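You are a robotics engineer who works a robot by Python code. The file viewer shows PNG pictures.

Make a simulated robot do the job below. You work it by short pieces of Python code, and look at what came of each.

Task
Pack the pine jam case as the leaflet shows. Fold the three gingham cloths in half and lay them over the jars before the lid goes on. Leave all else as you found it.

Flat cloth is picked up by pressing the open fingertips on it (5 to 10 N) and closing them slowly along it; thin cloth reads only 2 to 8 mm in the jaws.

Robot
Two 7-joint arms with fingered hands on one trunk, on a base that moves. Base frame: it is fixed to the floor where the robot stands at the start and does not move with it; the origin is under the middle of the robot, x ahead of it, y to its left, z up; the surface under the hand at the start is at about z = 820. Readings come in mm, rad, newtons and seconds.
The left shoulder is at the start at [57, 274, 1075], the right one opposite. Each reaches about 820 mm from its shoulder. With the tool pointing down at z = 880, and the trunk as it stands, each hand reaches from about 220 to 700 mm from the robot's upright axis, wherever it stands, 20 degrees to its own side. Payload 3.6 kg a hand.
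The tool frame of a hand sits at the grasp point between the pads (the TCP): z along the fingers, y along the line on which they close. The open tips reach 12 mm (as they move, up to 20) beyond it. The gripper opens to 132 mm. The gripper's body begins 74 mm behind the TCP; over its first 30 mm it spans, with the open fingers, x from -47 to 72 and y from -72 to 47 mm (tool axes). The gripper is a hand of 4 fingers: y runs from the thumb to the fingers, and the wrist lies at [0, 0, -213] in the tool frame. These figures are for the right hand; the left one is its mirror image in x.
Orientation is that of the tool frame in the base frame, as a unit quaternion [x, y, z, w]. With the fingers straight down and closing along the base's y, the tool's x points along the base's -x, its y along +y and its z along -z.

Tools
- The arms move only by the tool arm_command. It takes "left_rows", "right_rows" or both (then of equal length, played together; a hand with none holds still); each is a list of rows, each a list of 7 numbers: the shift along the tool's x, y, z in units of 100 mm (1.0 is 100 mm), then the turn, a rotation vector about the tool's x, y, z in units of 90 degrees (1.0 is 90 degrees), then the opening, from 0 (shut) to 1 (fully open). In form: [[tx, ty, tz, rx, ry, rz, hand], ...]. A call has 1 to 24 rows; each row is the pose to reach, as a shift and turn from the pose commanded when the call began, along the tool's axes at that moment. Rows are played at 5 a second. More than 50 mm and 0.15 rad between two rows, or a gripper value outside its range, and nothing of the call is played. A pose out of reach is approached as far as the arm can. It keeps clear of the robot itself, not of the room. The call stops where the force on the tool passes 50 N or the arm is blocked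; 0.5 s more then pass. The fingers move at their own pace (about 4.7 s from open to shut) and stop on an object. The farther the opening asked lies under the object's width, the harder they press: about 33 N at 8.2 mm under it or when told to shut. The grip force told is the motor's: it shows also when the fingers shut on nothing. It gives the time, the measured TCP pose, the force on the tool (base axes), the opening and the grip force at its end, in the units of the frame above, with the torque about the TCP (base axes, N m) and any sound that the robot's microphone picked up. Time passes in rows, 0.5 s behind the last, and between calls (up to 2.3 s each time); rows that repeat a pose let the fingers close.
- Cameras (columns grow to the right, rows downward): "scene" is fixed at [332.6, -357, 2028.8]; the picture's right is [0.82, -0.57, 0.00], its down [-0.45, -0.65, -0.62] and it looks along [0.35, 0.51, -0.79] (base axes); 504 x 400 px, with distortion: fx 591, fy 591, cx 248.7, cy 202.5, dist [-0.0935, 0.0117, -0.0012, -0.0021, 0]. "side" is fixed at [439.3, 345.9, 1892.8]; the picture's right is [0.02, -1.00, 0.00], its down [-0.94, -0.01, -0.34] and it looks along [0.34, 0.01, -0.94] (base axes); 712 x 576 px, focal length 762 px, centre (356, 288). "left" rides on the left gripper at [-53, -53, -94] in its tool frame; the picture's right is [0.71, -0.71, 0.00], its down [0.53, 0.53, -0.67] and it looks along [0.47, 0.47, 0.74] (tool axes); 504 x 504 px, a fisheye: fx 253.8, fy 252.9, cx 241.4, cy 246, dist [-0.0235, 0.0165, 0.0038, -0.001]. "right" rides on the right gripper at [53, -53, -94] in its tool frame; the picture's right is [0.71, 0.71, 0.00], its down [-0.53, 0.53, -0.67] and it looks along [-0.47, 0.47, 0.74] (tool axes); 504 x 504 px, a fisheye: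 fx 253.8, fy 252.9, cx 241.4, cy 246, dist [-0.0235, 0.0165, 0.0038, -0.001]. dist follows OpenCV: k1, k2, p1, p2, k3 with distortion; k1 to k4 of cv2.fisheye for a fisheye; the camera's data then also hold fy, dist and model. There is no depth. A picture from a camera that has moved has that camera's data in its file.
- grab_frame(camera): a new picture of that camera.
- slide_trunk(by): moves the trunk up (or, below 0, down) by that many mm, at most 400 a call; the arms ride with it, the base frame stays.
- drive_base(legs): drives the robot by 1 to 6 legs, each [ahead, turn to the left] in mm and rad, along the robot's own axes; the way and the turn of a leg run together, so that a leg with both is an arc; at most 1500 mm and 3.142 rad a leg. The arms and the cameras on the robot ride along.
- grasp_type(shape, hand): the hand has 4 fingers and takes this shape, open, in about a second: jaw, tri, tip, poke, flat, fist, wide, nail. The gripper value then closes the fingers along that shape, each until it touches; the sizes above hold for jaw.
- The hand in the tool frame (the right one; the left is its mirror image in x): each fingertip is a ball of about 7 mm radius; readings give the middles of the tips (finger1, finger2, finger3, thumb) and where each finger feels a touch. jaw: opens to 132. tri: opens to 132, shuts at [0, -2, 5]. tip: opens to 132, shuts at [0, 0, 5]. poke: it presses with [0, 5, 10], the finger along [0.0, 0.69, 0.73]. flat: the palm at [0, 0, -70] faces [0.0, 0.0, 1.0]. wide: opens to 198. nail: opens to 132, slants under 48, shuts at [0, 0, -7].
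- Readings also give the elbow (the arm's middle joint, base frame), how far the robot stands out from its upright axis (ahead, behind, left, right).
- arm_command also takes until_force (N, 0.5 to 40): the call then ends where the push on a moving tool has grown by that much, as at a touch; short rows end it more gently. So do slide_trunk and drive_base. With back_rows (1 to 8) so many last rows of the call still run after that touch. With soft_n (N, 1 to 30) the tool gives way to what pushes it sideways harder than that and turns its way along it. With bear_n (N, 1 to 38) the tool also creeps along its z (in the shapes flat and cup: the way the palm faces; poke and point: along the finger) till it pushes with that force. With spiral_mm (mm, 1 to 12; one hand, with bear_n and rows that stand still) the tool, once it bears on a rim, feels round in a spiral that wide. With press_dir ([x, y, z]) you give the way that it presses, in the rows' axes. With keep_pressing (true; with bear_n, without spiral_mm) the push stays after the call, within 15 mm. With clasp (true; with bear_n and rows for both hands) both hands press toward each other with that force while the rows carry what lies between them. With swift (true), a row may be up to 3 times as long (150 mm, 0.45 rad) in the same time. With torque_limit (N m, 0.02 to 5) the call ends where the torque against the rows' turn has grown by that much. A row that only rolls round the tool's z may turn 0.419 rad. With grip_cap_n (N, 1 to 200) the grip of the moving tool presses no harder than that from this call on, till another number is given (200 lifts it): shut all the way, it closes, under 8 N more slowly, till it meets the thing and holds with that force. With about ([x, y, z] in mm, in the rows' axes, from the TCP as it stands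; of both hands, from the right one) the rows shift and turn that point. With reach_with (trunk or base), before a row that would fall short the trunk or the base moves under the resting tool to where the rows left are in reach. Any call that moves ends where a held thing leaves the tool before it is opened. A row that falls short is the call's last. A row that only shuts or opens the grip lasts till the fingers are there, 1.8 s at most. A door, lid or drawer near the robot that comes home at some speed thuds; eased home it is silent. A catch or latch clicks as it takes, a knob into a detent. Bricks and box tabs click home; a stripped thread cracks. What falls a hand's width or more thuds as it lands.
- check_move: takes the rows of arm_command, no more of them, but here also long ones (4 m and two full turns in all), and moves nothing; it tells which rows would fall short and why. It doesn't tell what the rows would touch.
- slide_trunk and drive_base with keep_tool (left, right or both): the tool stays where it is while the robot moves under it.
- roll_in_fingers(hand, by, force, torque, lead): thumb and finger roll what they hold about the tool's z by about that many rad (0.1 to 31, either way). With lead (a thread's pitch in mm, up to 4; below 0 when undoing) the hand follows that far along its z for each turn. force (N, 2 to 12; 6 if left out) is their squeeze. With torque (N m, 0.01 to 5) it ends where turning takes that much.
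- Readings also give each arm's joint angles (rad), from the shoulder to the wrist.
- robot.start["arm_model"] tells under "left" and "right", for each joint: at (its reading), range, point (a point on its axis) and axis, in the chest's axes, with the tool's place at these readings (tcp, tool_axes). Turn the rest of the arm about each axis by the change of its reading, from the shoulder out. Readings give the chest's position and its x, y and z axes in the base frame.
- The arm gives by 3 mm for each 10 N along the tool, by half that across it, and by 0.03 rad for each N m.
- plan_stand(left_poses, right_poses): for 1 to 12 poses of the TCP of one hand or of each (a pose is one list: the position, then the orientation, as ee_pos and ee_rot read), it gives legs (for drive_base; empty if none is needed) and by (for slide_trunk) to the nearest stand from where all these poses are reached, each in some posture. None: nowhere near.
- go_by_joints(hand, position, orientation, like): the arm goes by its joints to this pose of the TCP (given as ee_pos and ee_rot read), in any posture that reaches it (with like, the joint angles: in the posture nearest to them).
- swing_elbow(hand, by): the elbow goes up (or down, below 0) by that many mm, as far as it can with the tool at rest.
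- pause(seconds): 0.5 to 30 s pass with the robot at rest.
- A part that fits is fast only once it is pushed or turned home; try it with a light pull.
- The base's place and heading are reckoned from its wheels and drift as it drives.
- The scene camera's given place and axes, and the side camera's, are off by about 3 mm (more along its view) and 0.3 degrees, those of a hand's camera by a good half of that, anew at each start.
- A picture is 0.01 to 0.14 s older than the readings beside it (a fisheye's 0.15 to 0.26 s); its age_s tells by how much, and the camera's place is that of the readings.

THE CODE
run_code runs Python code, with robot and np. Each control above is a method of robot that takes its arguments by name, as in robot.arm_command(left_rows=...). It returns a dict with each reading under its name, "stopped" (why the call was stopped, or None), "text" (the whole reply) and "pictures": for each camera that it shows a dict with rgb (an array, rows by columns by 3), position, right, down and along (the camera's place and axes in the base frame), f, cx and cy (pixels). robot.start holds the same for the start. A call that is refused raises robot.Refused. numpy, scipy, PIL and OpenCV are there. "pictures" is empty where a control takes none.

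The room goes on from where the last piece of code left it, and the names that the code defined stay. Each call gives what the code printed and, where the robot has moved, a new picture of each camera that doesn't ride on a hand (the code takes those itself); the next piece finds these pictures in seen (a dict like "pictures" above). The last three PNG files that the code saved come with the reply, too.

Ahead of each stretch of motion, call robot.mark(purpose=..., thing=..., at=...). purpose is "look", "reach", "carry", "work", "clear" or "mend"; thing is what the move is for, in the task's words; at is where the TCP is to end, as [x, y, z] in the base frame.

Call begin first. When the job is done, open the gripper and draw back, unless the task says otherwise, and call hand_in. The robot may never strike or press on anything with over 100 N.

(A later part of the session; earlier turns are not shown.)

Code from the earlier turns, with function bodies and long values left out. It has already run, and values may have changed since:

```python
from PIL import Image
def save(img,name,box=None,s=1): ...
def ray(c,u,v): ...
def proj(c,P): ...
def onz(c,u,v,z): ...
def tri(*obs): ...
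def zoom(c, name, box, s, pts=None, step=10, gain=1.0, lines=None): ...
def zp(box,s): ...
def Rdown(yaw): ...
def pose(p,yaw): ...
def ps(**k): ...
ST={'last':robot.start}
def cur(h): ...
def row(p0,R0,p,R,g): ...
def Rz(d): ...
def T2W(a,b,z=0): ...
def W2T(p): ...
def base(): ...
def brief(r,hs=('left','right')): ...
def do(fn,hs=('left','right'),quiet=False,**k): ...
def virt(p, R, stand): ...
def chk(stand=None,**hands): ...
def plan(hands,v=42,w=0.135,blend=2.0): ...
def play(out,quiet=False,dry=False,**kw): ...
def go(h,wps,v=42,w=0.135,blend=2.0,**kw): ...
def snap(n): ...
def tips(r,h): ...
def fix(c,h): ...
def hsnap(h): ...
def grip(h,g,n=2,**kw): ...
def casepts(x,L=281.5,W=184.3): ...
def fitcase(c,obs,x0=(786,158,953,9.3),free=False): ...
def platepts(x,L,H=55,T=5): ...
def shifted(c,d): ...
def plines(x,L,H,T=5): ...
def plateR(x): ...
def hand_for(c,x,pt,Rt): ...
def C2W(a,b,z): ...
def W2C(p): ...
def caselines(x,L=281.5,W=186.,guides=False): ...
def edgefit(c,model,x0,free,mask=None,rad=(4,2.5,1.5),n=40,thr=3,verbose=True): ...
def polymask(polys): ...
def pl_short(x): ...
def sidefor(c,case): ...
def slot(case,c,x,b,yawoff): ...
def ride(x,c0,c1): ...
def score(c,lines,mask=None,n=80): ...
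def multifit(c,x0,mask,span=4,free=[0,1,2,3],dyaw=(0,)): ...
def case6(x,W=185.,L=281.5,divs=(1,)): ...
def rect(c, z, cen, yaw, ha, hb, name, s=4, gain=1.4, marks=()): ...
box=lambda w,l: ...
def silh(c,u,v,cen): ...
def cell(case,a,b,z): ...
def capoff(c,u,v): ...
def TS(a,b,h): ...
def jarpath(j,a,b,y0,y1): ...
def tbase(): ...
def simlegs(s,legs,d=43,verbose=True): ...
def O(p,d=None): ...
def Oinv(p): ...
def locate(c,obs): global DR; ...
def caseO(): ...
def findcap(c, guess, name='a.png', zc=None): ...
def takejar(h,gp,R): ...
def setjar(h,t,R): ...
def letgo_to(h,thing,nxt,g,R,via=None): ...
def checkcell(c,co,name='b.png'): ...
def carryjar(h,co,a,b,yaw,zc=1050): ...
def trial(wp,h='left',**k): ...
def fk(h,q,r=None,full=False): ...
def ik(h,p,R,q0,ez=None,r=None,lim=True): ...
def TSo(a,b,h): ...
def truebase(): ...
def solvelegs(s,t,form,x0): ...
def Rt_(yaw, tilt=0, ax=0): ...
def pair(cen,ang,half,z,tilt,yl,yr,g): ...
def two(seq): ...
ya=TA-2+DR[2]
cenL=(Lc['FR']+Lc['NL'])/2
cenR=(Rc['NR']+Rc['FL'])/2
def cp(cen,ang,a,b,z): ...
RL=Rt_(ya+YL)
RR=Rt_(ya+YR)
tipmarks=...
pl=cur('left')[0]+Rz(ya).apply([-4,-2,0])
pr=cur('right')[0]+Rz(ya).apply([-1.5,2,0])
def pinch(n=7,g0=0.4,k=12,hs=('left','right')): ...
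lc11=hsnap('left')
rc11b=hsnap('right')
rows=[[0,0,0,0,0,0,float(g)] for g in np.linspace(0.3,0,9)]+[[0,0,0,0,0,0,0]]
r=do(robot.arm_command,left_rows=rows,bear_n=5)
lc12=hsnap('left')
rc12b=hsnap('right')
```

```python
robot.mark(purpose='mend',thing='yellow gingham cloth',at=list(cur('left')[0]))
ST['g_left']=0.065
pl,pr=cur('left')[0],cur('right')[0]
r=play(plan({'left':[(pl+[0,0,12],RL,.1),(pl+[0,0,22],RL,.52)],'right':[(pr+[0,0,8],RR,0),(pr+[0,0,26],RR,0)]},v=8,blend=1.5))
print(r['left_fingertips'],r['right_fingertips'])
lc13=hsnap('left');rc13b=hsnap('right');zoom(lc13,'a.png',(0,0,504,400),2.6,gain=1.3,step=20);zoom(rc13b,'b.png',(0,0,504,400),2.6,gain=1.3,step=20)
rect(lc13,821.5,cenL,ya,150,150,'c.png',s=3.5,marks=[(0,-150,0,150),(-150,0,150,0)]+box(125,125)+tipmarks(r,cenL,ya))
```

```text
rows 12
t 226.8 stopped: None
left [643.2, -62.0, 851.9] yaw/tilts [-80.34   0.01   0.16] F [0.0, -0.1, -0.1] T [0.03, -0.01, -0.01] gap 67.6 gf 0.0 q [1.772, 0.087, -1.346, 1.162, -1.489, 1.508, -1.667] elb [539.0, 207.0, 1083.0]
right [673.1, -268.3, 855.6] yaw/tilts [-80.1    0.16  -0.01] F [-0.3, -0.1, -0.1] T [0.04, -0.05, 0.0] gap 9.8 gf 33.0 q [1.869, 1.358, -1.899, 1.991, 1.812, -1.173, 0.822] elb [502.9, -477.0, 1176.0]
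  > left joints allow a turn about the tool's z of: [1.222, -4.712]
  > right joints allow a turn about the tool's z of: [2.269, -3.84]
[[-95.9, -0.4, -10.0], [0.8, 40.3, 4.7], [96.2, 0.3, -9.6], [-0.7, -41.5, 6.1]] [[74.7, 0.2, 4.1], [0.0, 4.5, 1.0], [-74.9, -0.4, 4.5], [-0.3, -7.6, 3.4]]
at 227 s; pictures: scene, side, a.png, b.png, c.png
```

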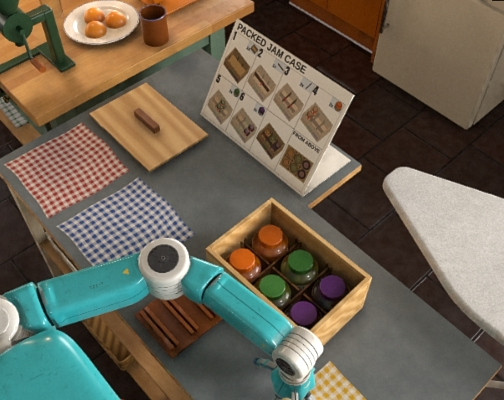

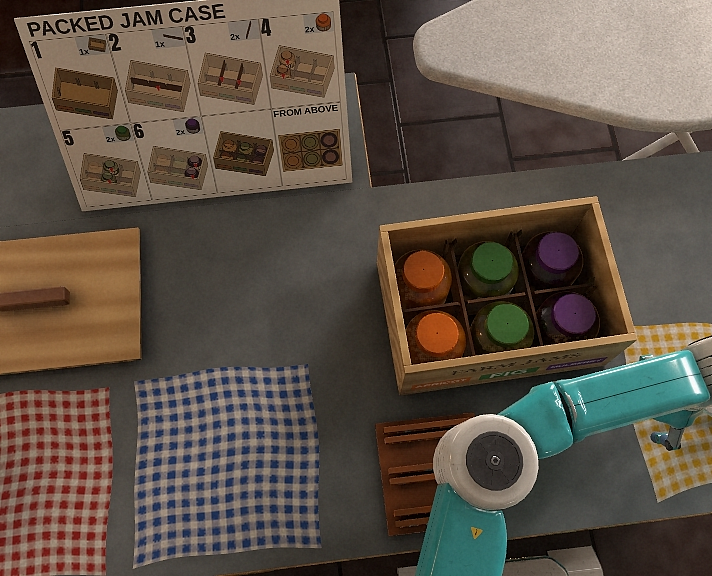

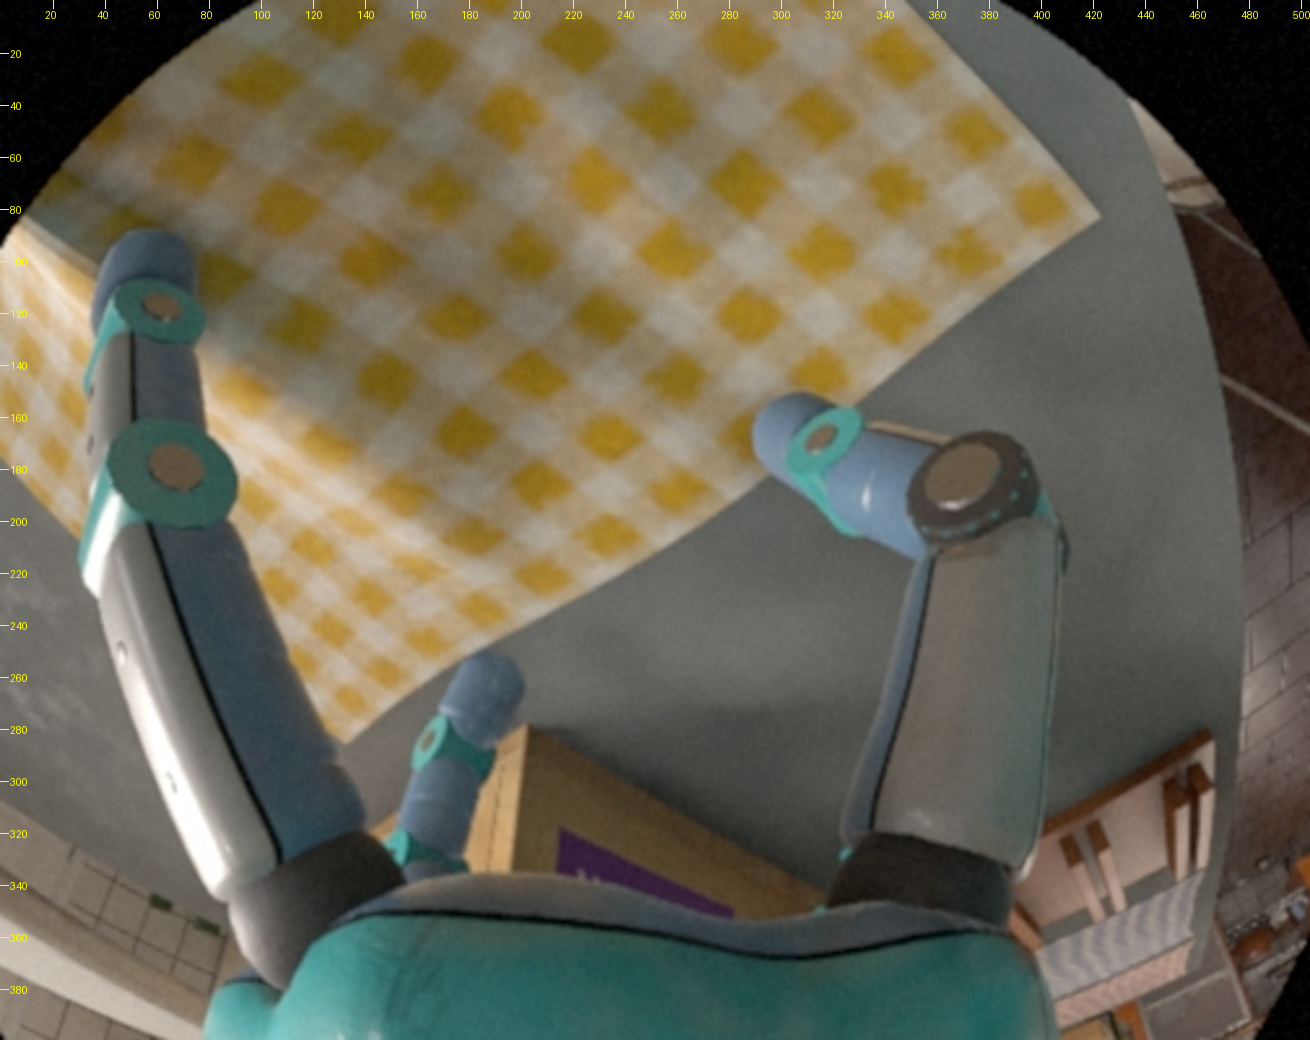

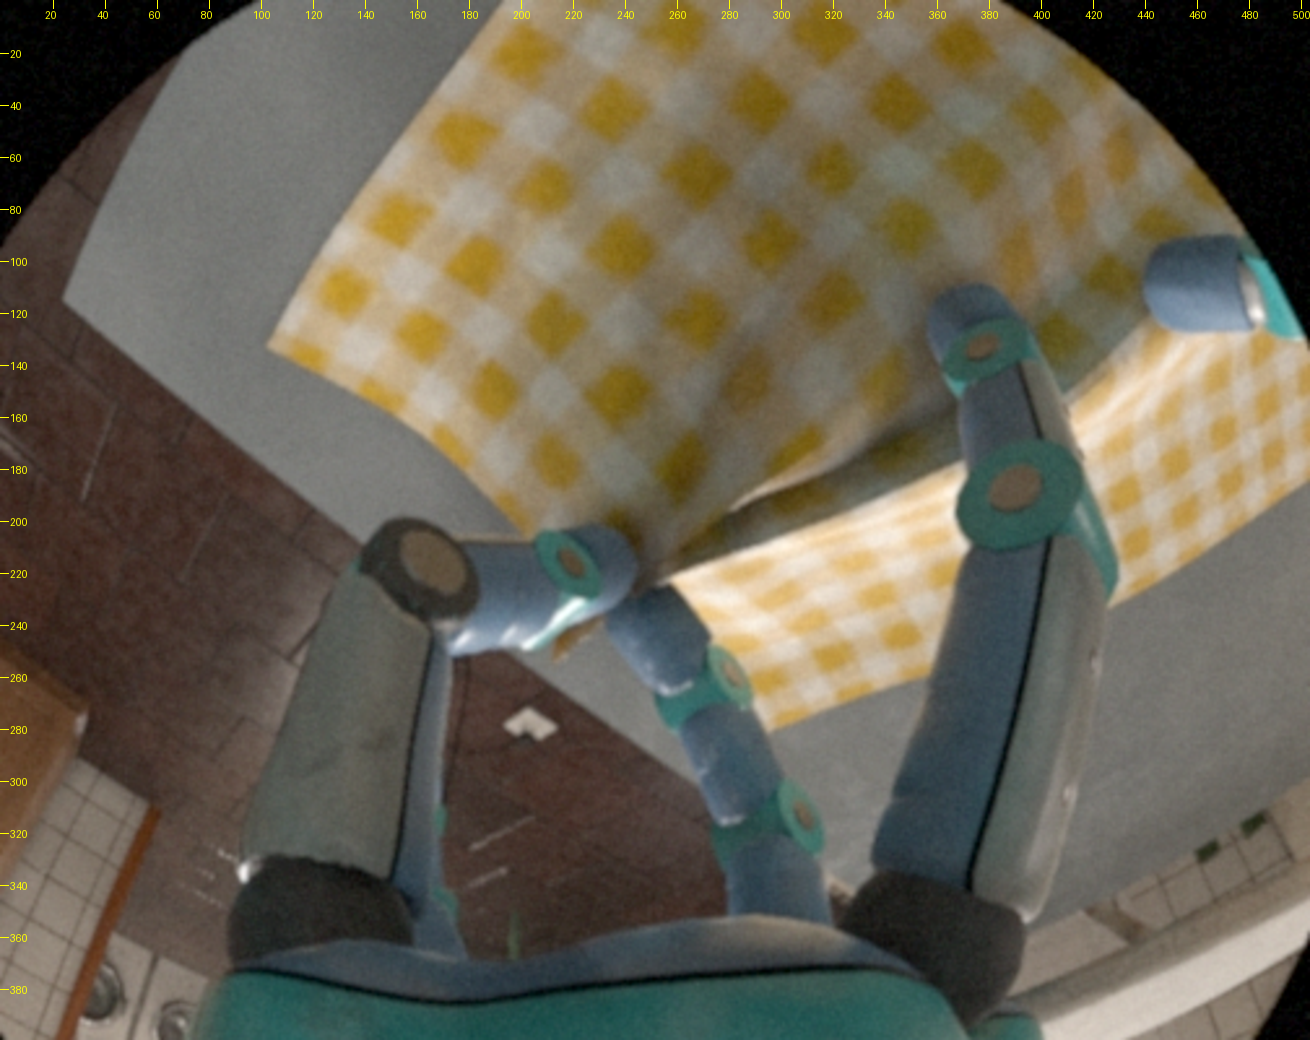

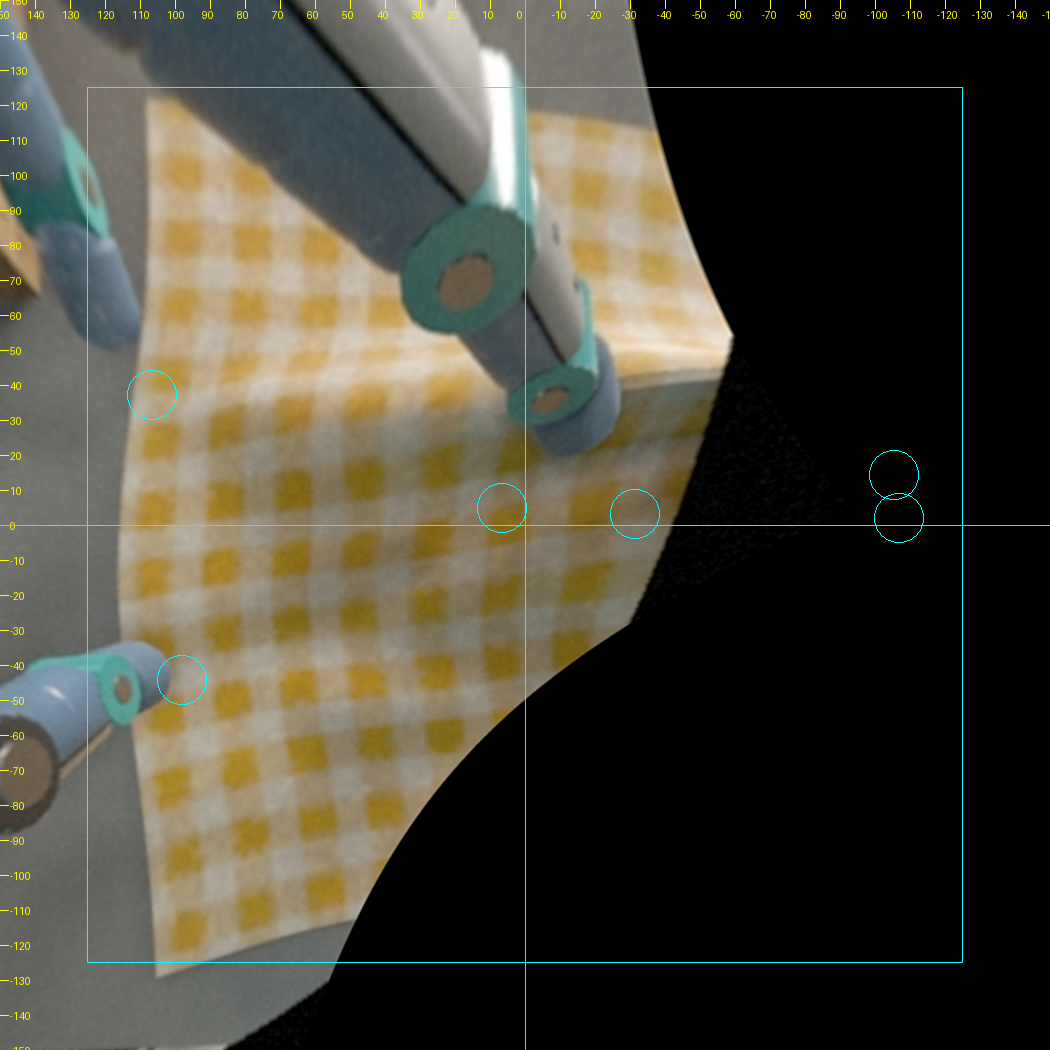

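```python
t=cp(cenL,ya,0,89,836)
go('left',[(t+[0,0,8],RL,.6),(t,RL,.6)],v=10,blend=1.2,quiet=True)
rows=[[0,0,0,0,0,0,0.6]]*4+[[0,0,0,0,0,0,float(g)] for g in np.linspace(0.6,0,17)[1:]]+[[0,0,0,0,0,0,0]]
r=do(robot.arm_command,left_rows=rows,bear_n=8);ST['g_left']=0
print(r['left_fingertips'],r['right_fingertips'])
lc14=hsnap('left');rc14b=hsnap('right');zoom(lc14,'a.png',(0,0,504,400),2.6,gain=1.3,step=20);zoom(rc14b,'b.png',(0,0,504,400),2.6,gain=1.3,step=20)
```

```text
t 231.7 stopped: stopped in row 9 (left hand): the held thing left the tool; the commanded pose is now the measured one
left [647.7, -75.2, 831.7] yaw/tilts [-80.1    0.15  -0.18] F [0.3, 0.3, 7.8] T [0.02, 0.01, -0.01] gap 80.2 gf 0.0 q [1.751, 0.026, -1.365, 1.073, -1.506, 1.478, -1.7] elb [534.9, 191.0, 1069.8]
right [672.7, -268.5, 855.5] yaw/tilts [-80.1    0.16  -0.01] F [-0.1, 0.1, 0.1] T [-0.01, -0.02, 0.01] gap 9.8 gf 33.5 q [1.869, 1.358, -1.899, 1.991, 1.812, -1.171, 0.822] elb [502.9, -477.0, 1176.0]
  > left_mean force: [-0.11, 0.32, 5.17]
  > right_mean force: [-0.26, -0.11, 0.01]
  > left joints allow a turn about the tool's z of: [1.222, -4.712]
  > stopped in row 9 (left hand): the held thing left the tool; the commanded pose is now the measured one
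[[-95.4, 0.4, -9.2], [0.0, 28.2, 3.0], [96.3, 0.2, -9.0], [0.0, -29.3, 3.9]] [[74.7, 0.2, 4.1], [0.0, 4.5, 1.0], [-74.9, -0.4, 4.5], [-0.3, -7.6, 3.4]]
at 232 s; pictures: scene, side, a.png, b.png
```

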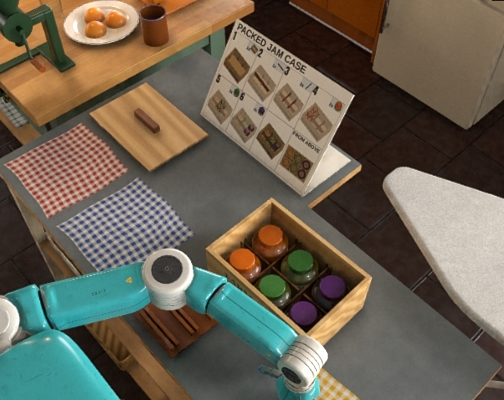

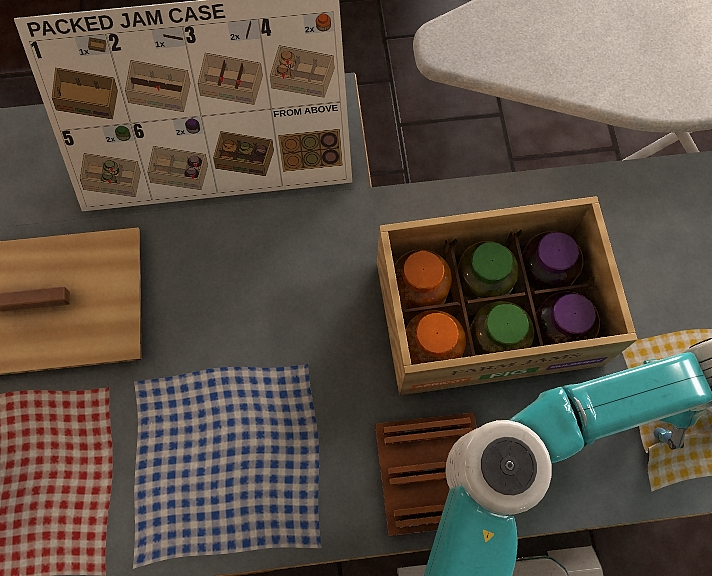

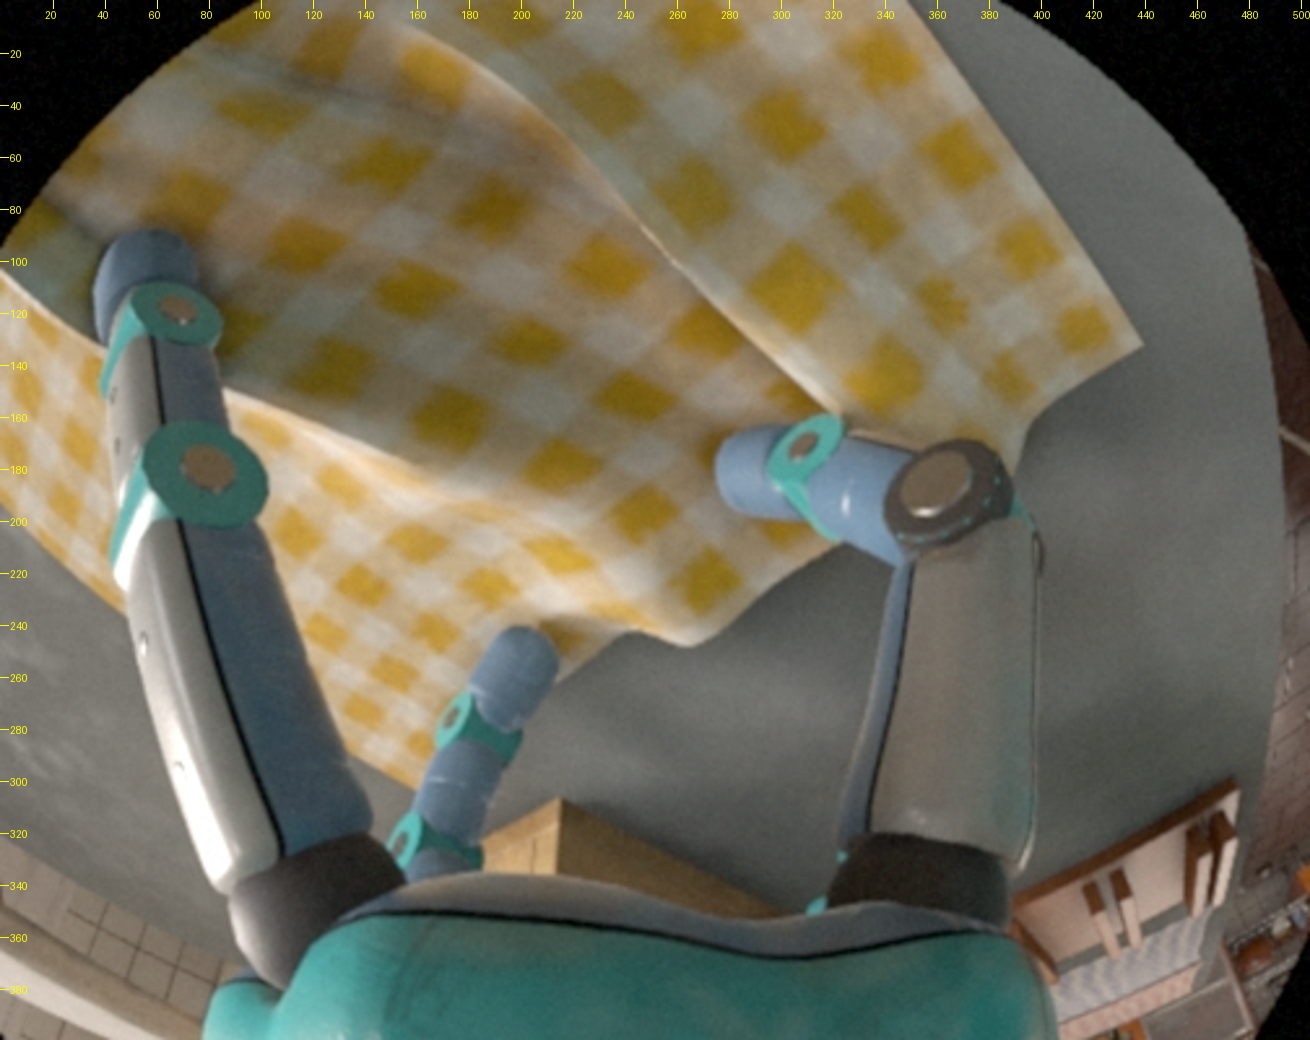

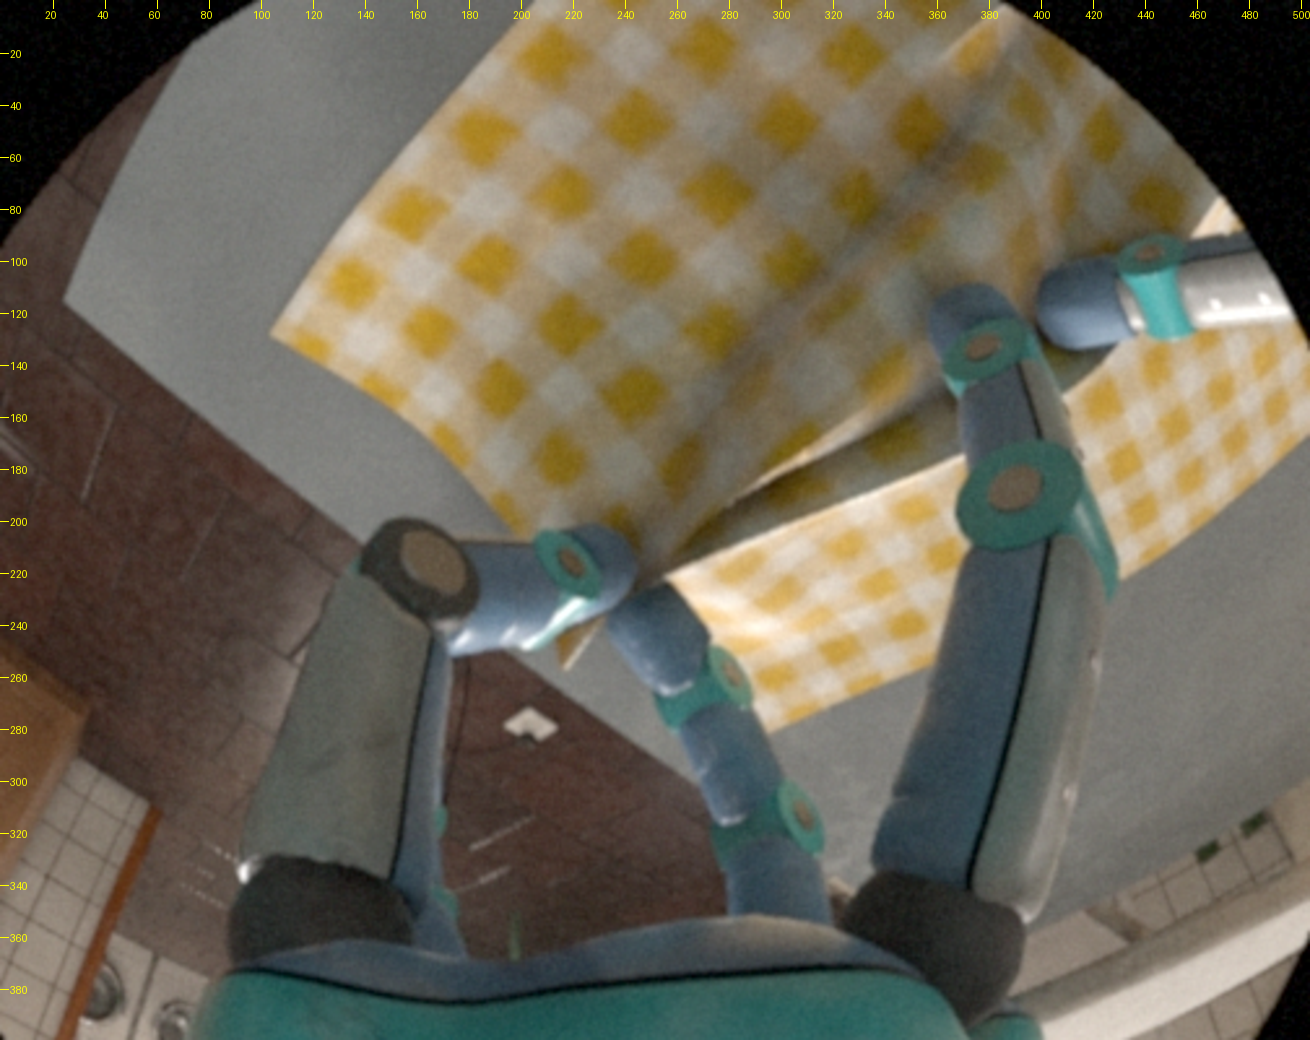

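```python
rect(lc14,821.5,cenL,ya,150,150,'c.png',s=3.5,marks=[(0,-150,0,150),(-150,0,150,0)]+box(125,125)+tipmarks(r,cenL,ya))
rows=[[0,0,0,0,0,0,float(g)] for g in np.linspace(0.3,0,9)]+[[0,0,0,0,0,0,0]]
r=do(robot.arm_command,left_rows=rows,bear_n=7);ST['g_left']=0
print(r['left_fingertips'],r['right_fingertips'])
lc15=hsnap('left');zoom(lc15,'a.png',(0,0,504,400),2.6,gain=1.3,step=20)
rect(lc15,821.5,cenL,ya,150,150,'b.png',s=3.5,marks=[(0,-150,0,150),(-150,0,150,0)]+box(125,125)+tipmarks(r,cenL,ya))
```

```text
t 238.2 stopped: stopped in row 3 (left hand): the held thing left the tool; the commanded pose is now the measured one
left [647.3, -74.9, 830.4] yaw/tilts [-80.1    0.24  -0.1 ] F [0.0, 0.0, 0.1] T [0.02, 0.0, -0.02] gap 13.7 gf 31.3 q [1.751, 0.026, -1.367, 1.075, -1.506, 1.478, -1.698] elb [534.9, 191.0, 1069.8]
right [673.1, -268.5, 855.3] yaw/tilts [-80.1    0.16  -0.01] F [-0.5, 0.0, 0.0] T [0.01, -0.07, 0.01] gap 9.8 gf 32.7 q [1.869, 1.358, -1.899, 1.991, 1.812, -1.173, 0.822] elb [502.9, -477.0, 1176.0]
  > left_mean force: [0.63, -0.33, 4.86]
  > right_mean force: [-0.34, -0.1, -0.04]
  > left joints allow a turn about the tool's z of: [1.222, -4.712]
  > stopped in row 3 (left hand): the held thing left the tool; the commanded pose is now the measured one
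[[-91.9, -0.2, -6.2], [-0.2, 1.0, -4.1], [91.6, -0.3, -5.7], [0.6, -6.4, -1.4]] [[74.7, 0.2, 4.1], [0.0, 4.5, 1.0], [-74.9, -0.4, 4.5], [-0.3, -7.6, 3.4]]
at 239 s; pictures: scene, side, c.png, a.png, b.png
```

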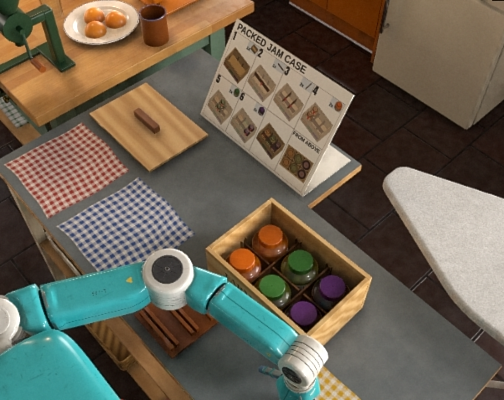

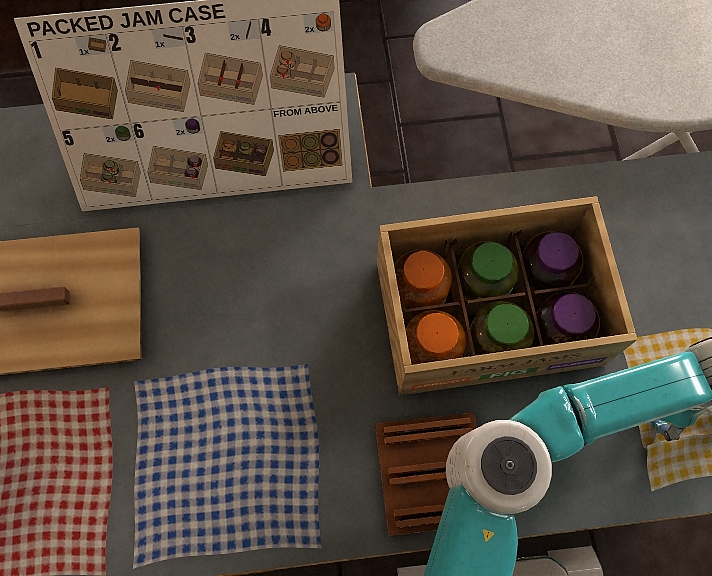

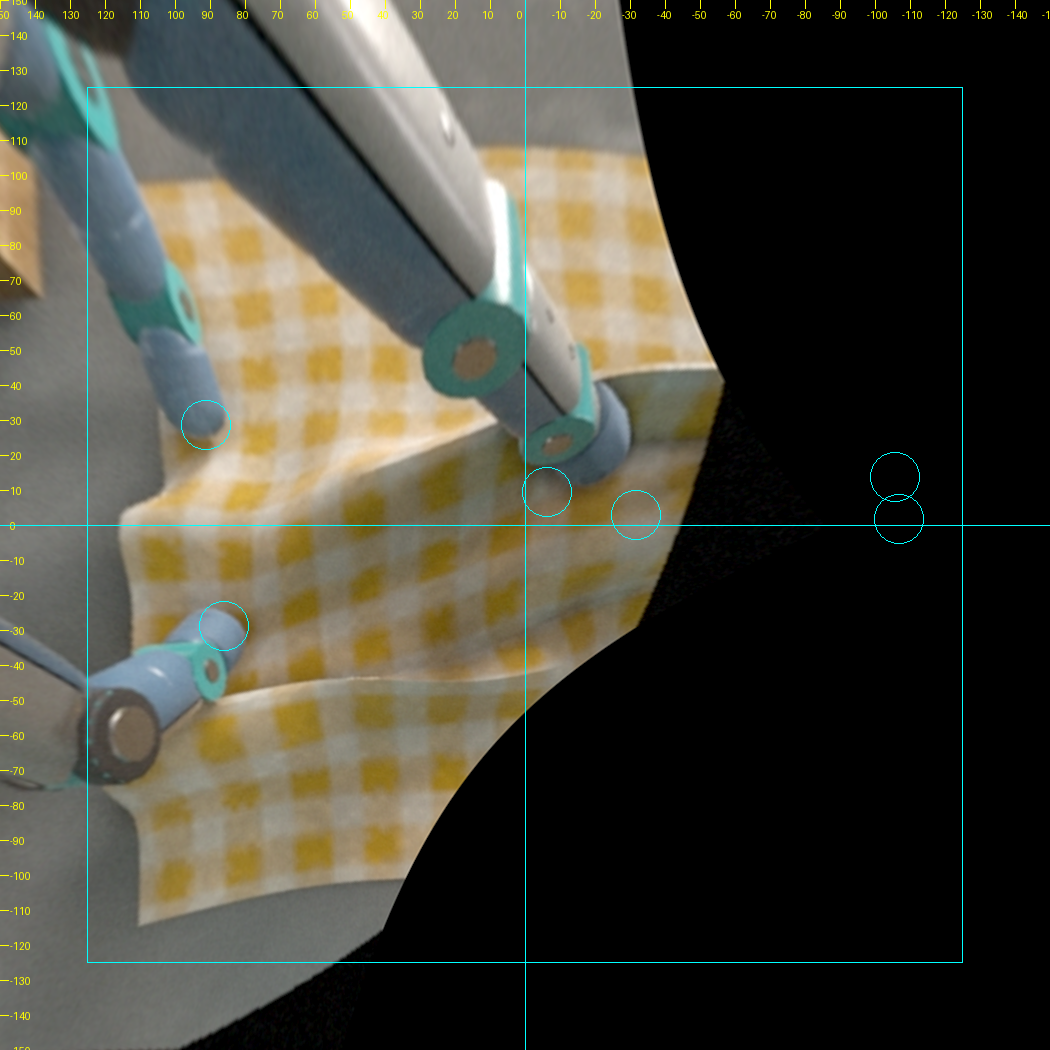

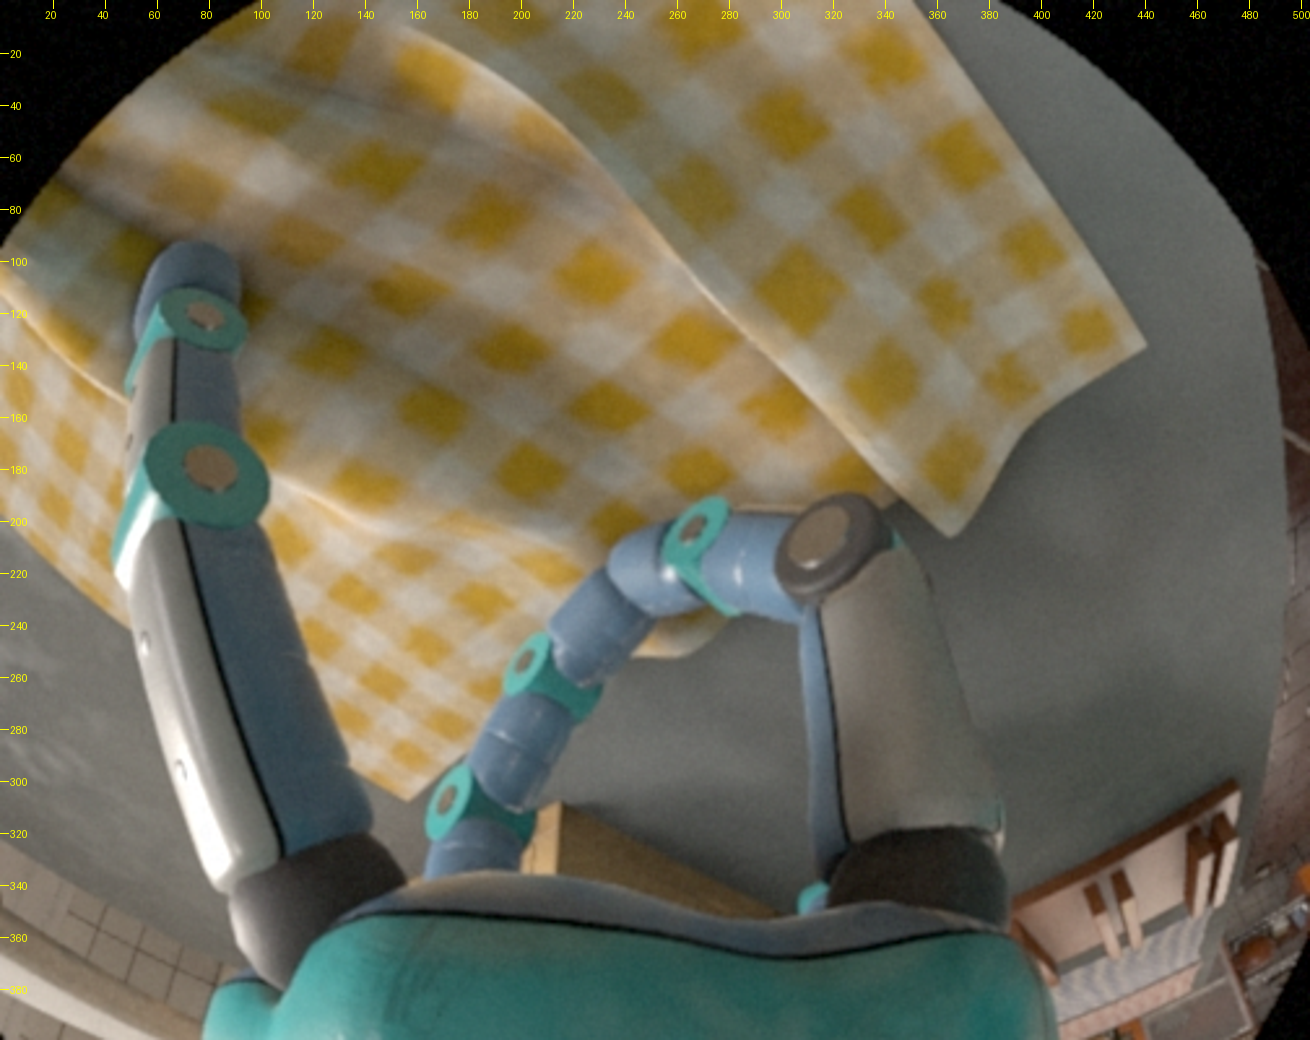

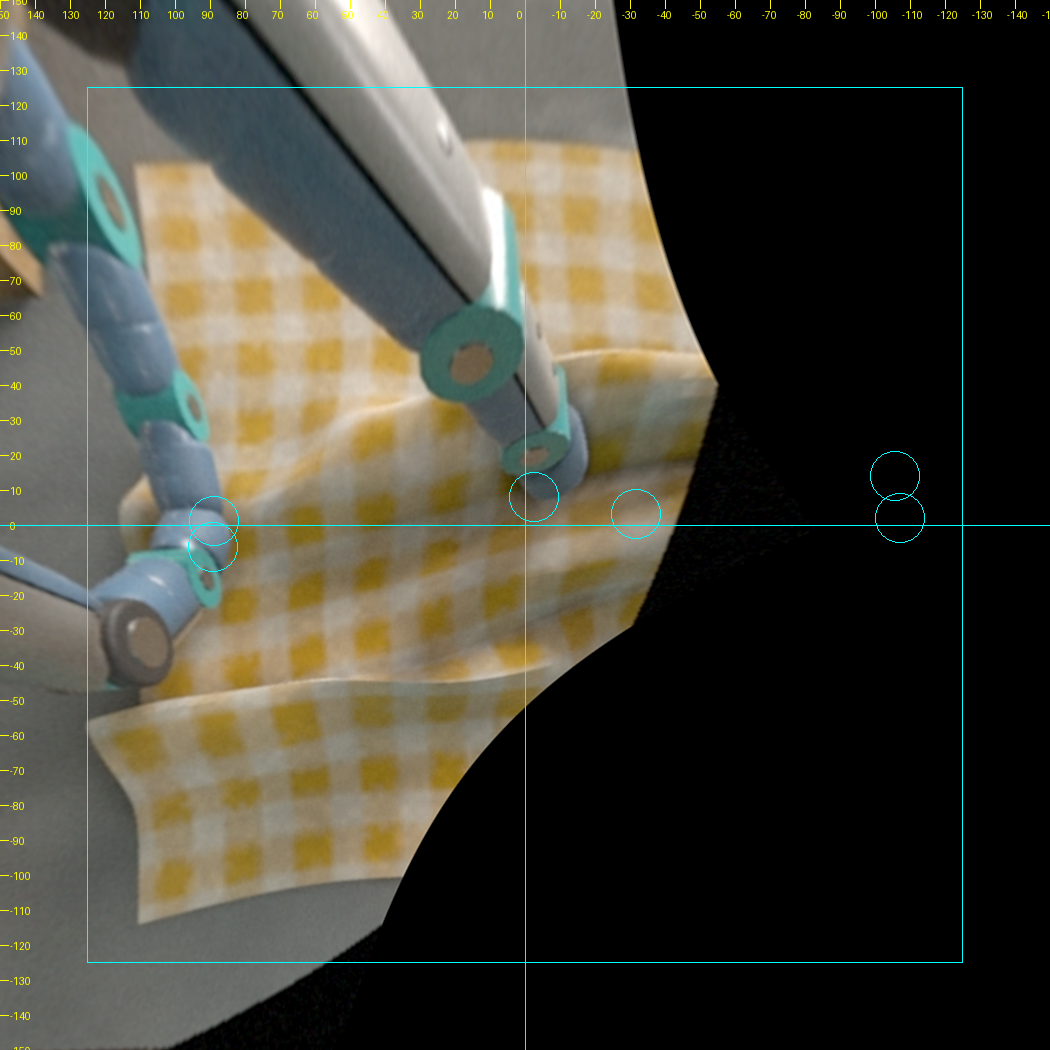

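```python
cl=hsnap('left');cr=hsnap('right');s1=snap('side');s2=snap('scene')
Image.fromarray(np.hstack([cl['rgb'],cr['rgb']])).resize((1512,756),Image.BICUBIC).save('h.png')
zoom(cl,'hl.png',(140,170,360,390),4.5,pts=tips(ST['last'],'left'),step=20)
print(proj(s1,[[650,-160,820]]),proj(s2,[[650,-160,820]]))
Image.fromarray(s1['rgb']).resize((1068,864),Image.BICUBIC).save('s.png')
```

```text
[[715.79 410.98]] [[323.35 438.75]]
at 239 s; pictures: h.png, hl.png, s.png
```

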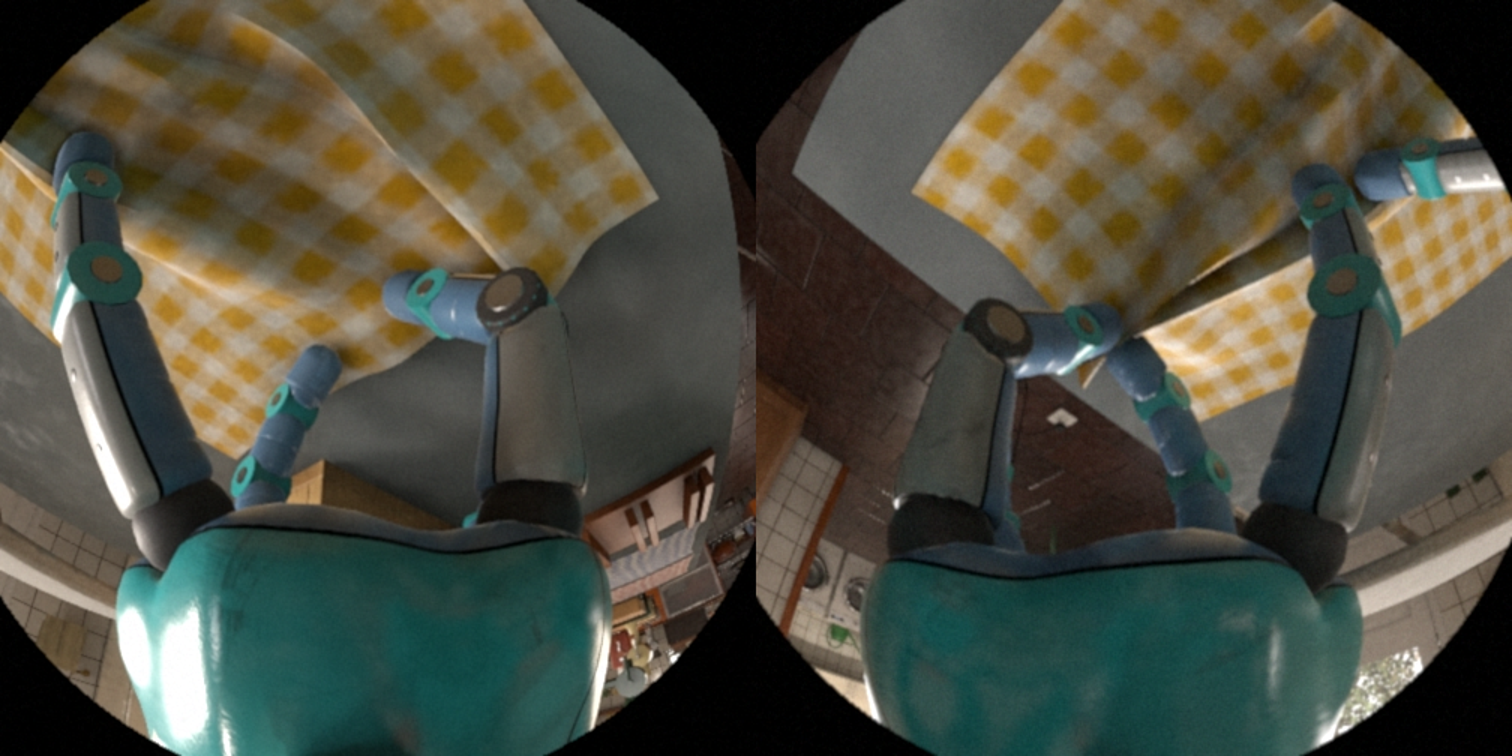

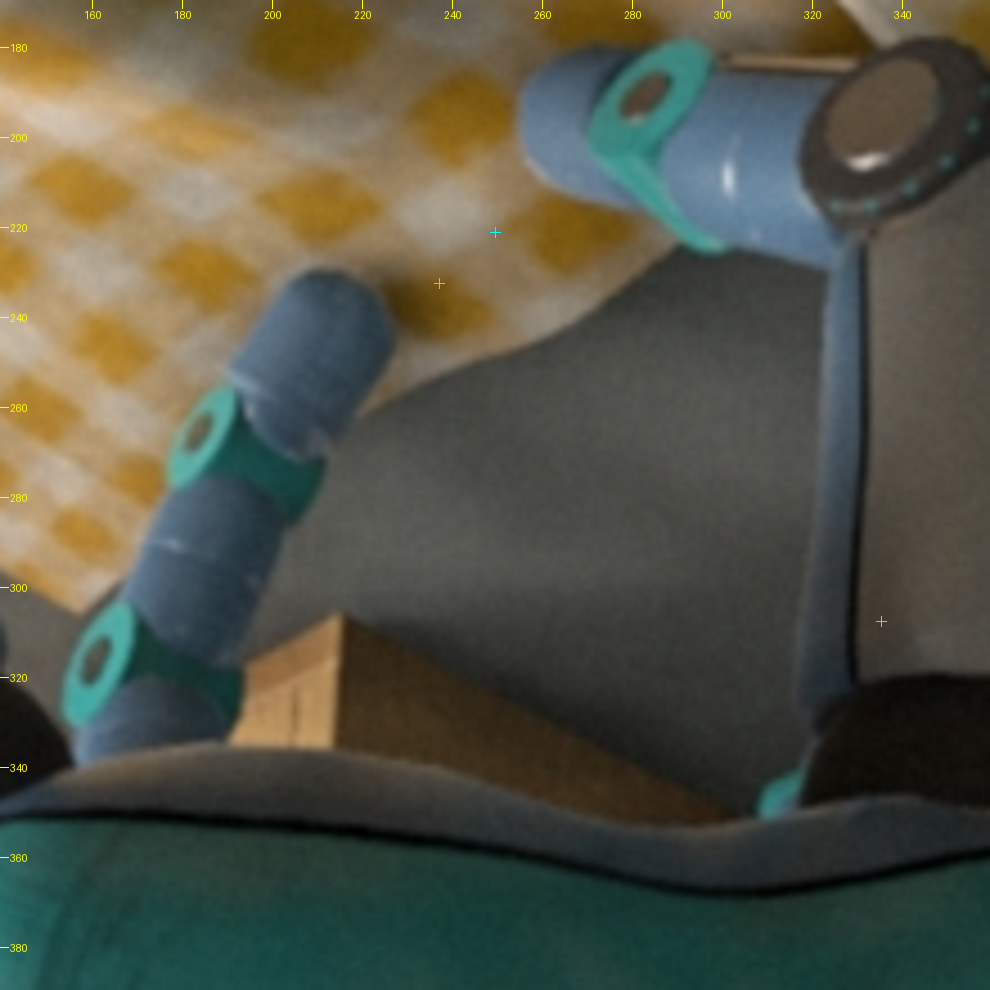

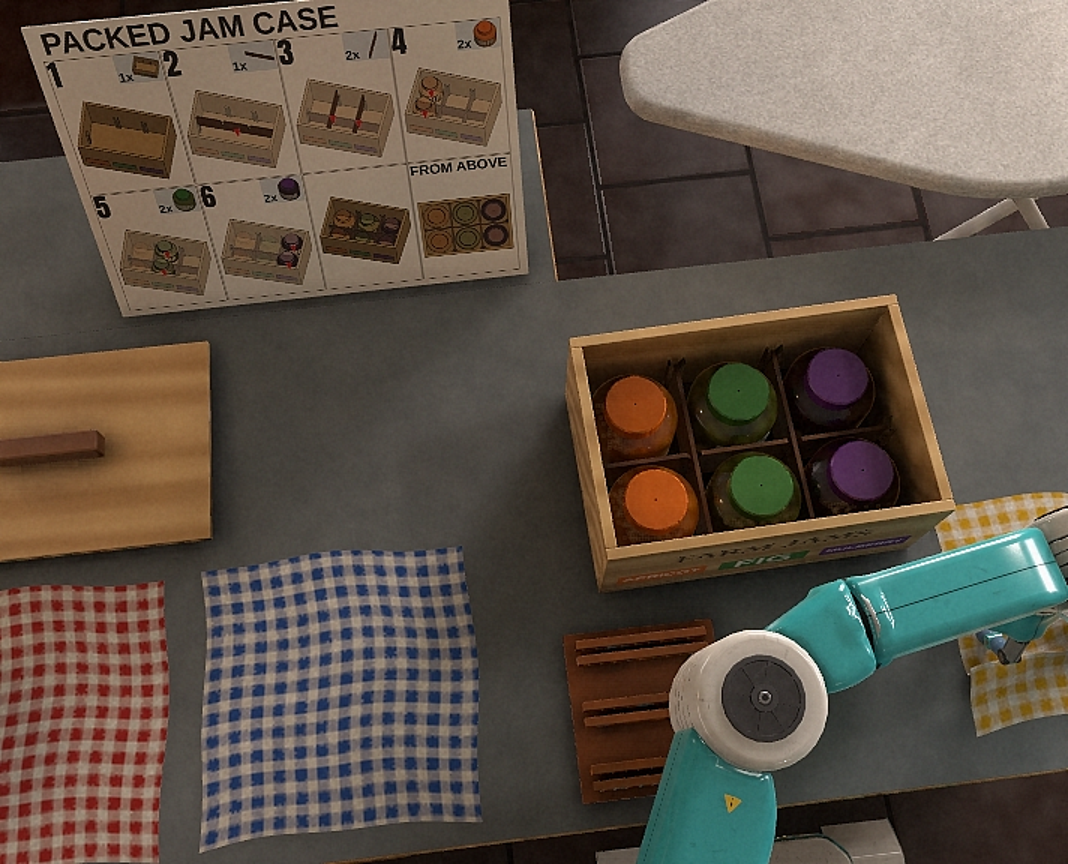

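```python
r=robot.grab_frame(camera='left');print(r['text']);print(list(r.keys()));print({k:v for k,v in r['pictures']['left'].items() if k!='rgb'})
r=do(robot.pause,seconds=0.5,quiet=True);print(r['text'])
cl=hsnap('left')
zoom(cl,'hl.png',(140,130,360,350),4.5,pts=tips(ST['last'],'left'),step=20)
```

```text
taken
['stopped', 'text', 'taken', 'pictures']
{'position': array([ 604.6, -137.2,  926.6]), 'right': array([-0.82,  0.58,  0.  ]), 'down': array([0.43, 0.61, 0.67]), 'along': array([ 0.38,  0.54, -0.75]), 'f': 253.8, 'cx': 241.4, 'cy': 246.0, 'fy': 252.9, 'dist': array([-0.02,  0.02,  0.  , -0.  ]), 'model': 'fisheye', 'age_s': 0.162}
time: 239.7
left_ee_pos: [646.3, -75.4, 832.4]
left_ee_rot: [0.644, 0.765, -0.002, 0.0]
left_wrist_force: [-1.7, 0.3, 4.8]
left_mean force: [-1.19, 0.19, 4.4]
left_ft_torque: [0.0, 0.0, -0.01]
left_finger_gap: 33.0
left_finger_force: 0.0
left_shape: tip
left_fingertips: [[-95.6, -0.5, -8.8], [0.0, 20.3, 4.2], [96.3, 0.3, -8.6], [0.0, -23.4, 3.7]]
left_joint angles: [1.752, 0.026, -1.365, 1.077, -1.504, 1.48, -1.696]
left_elbow: [535.0, 191.0, 1071.2]
right_ee_pos: [672.6, -268.5, 855.4]
right_ee_rot: [0.643, 0.765, -0.001, -0.001]
right_wrist_force: [-0.5, -0.5, -0.1]
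right_mean force: [-0.46, -0.24, -0.04]
right_ft_torque: [0.07, -0.08, 0.01]
right_finger_gap: 9.8
right_finger_force: 32.7
right_shape: tip
right_fingertips: [[74.7, 0.2, 4.1], [0.0, 4.5, 1.0], [-74.9, -0.4, 4.5], [-0.3, -7.6, 3.4]]
right_joint angles: [1.869, 1.358, -1.899, 1.991, 1.812, -1.171, 0.822]
right_elbow: [502.9, -477.0, 1176.0]
trunk travel left (down, up): [-326.0, 350.0]
robot x, y, heading: [209.0, 2.6, 0.115]
stands out: [480.0, 260.0, 360.0, 590.0]
chest position: [225.5, 3.1, 1048.9]
chest axes: [[0.9904, 0.114, -0.0775], [-0.1144, 0.9934, -0.0001], [0.077, 0.0089, 0.997]]
at 240 s; pictures: scene, side, hl.png
```

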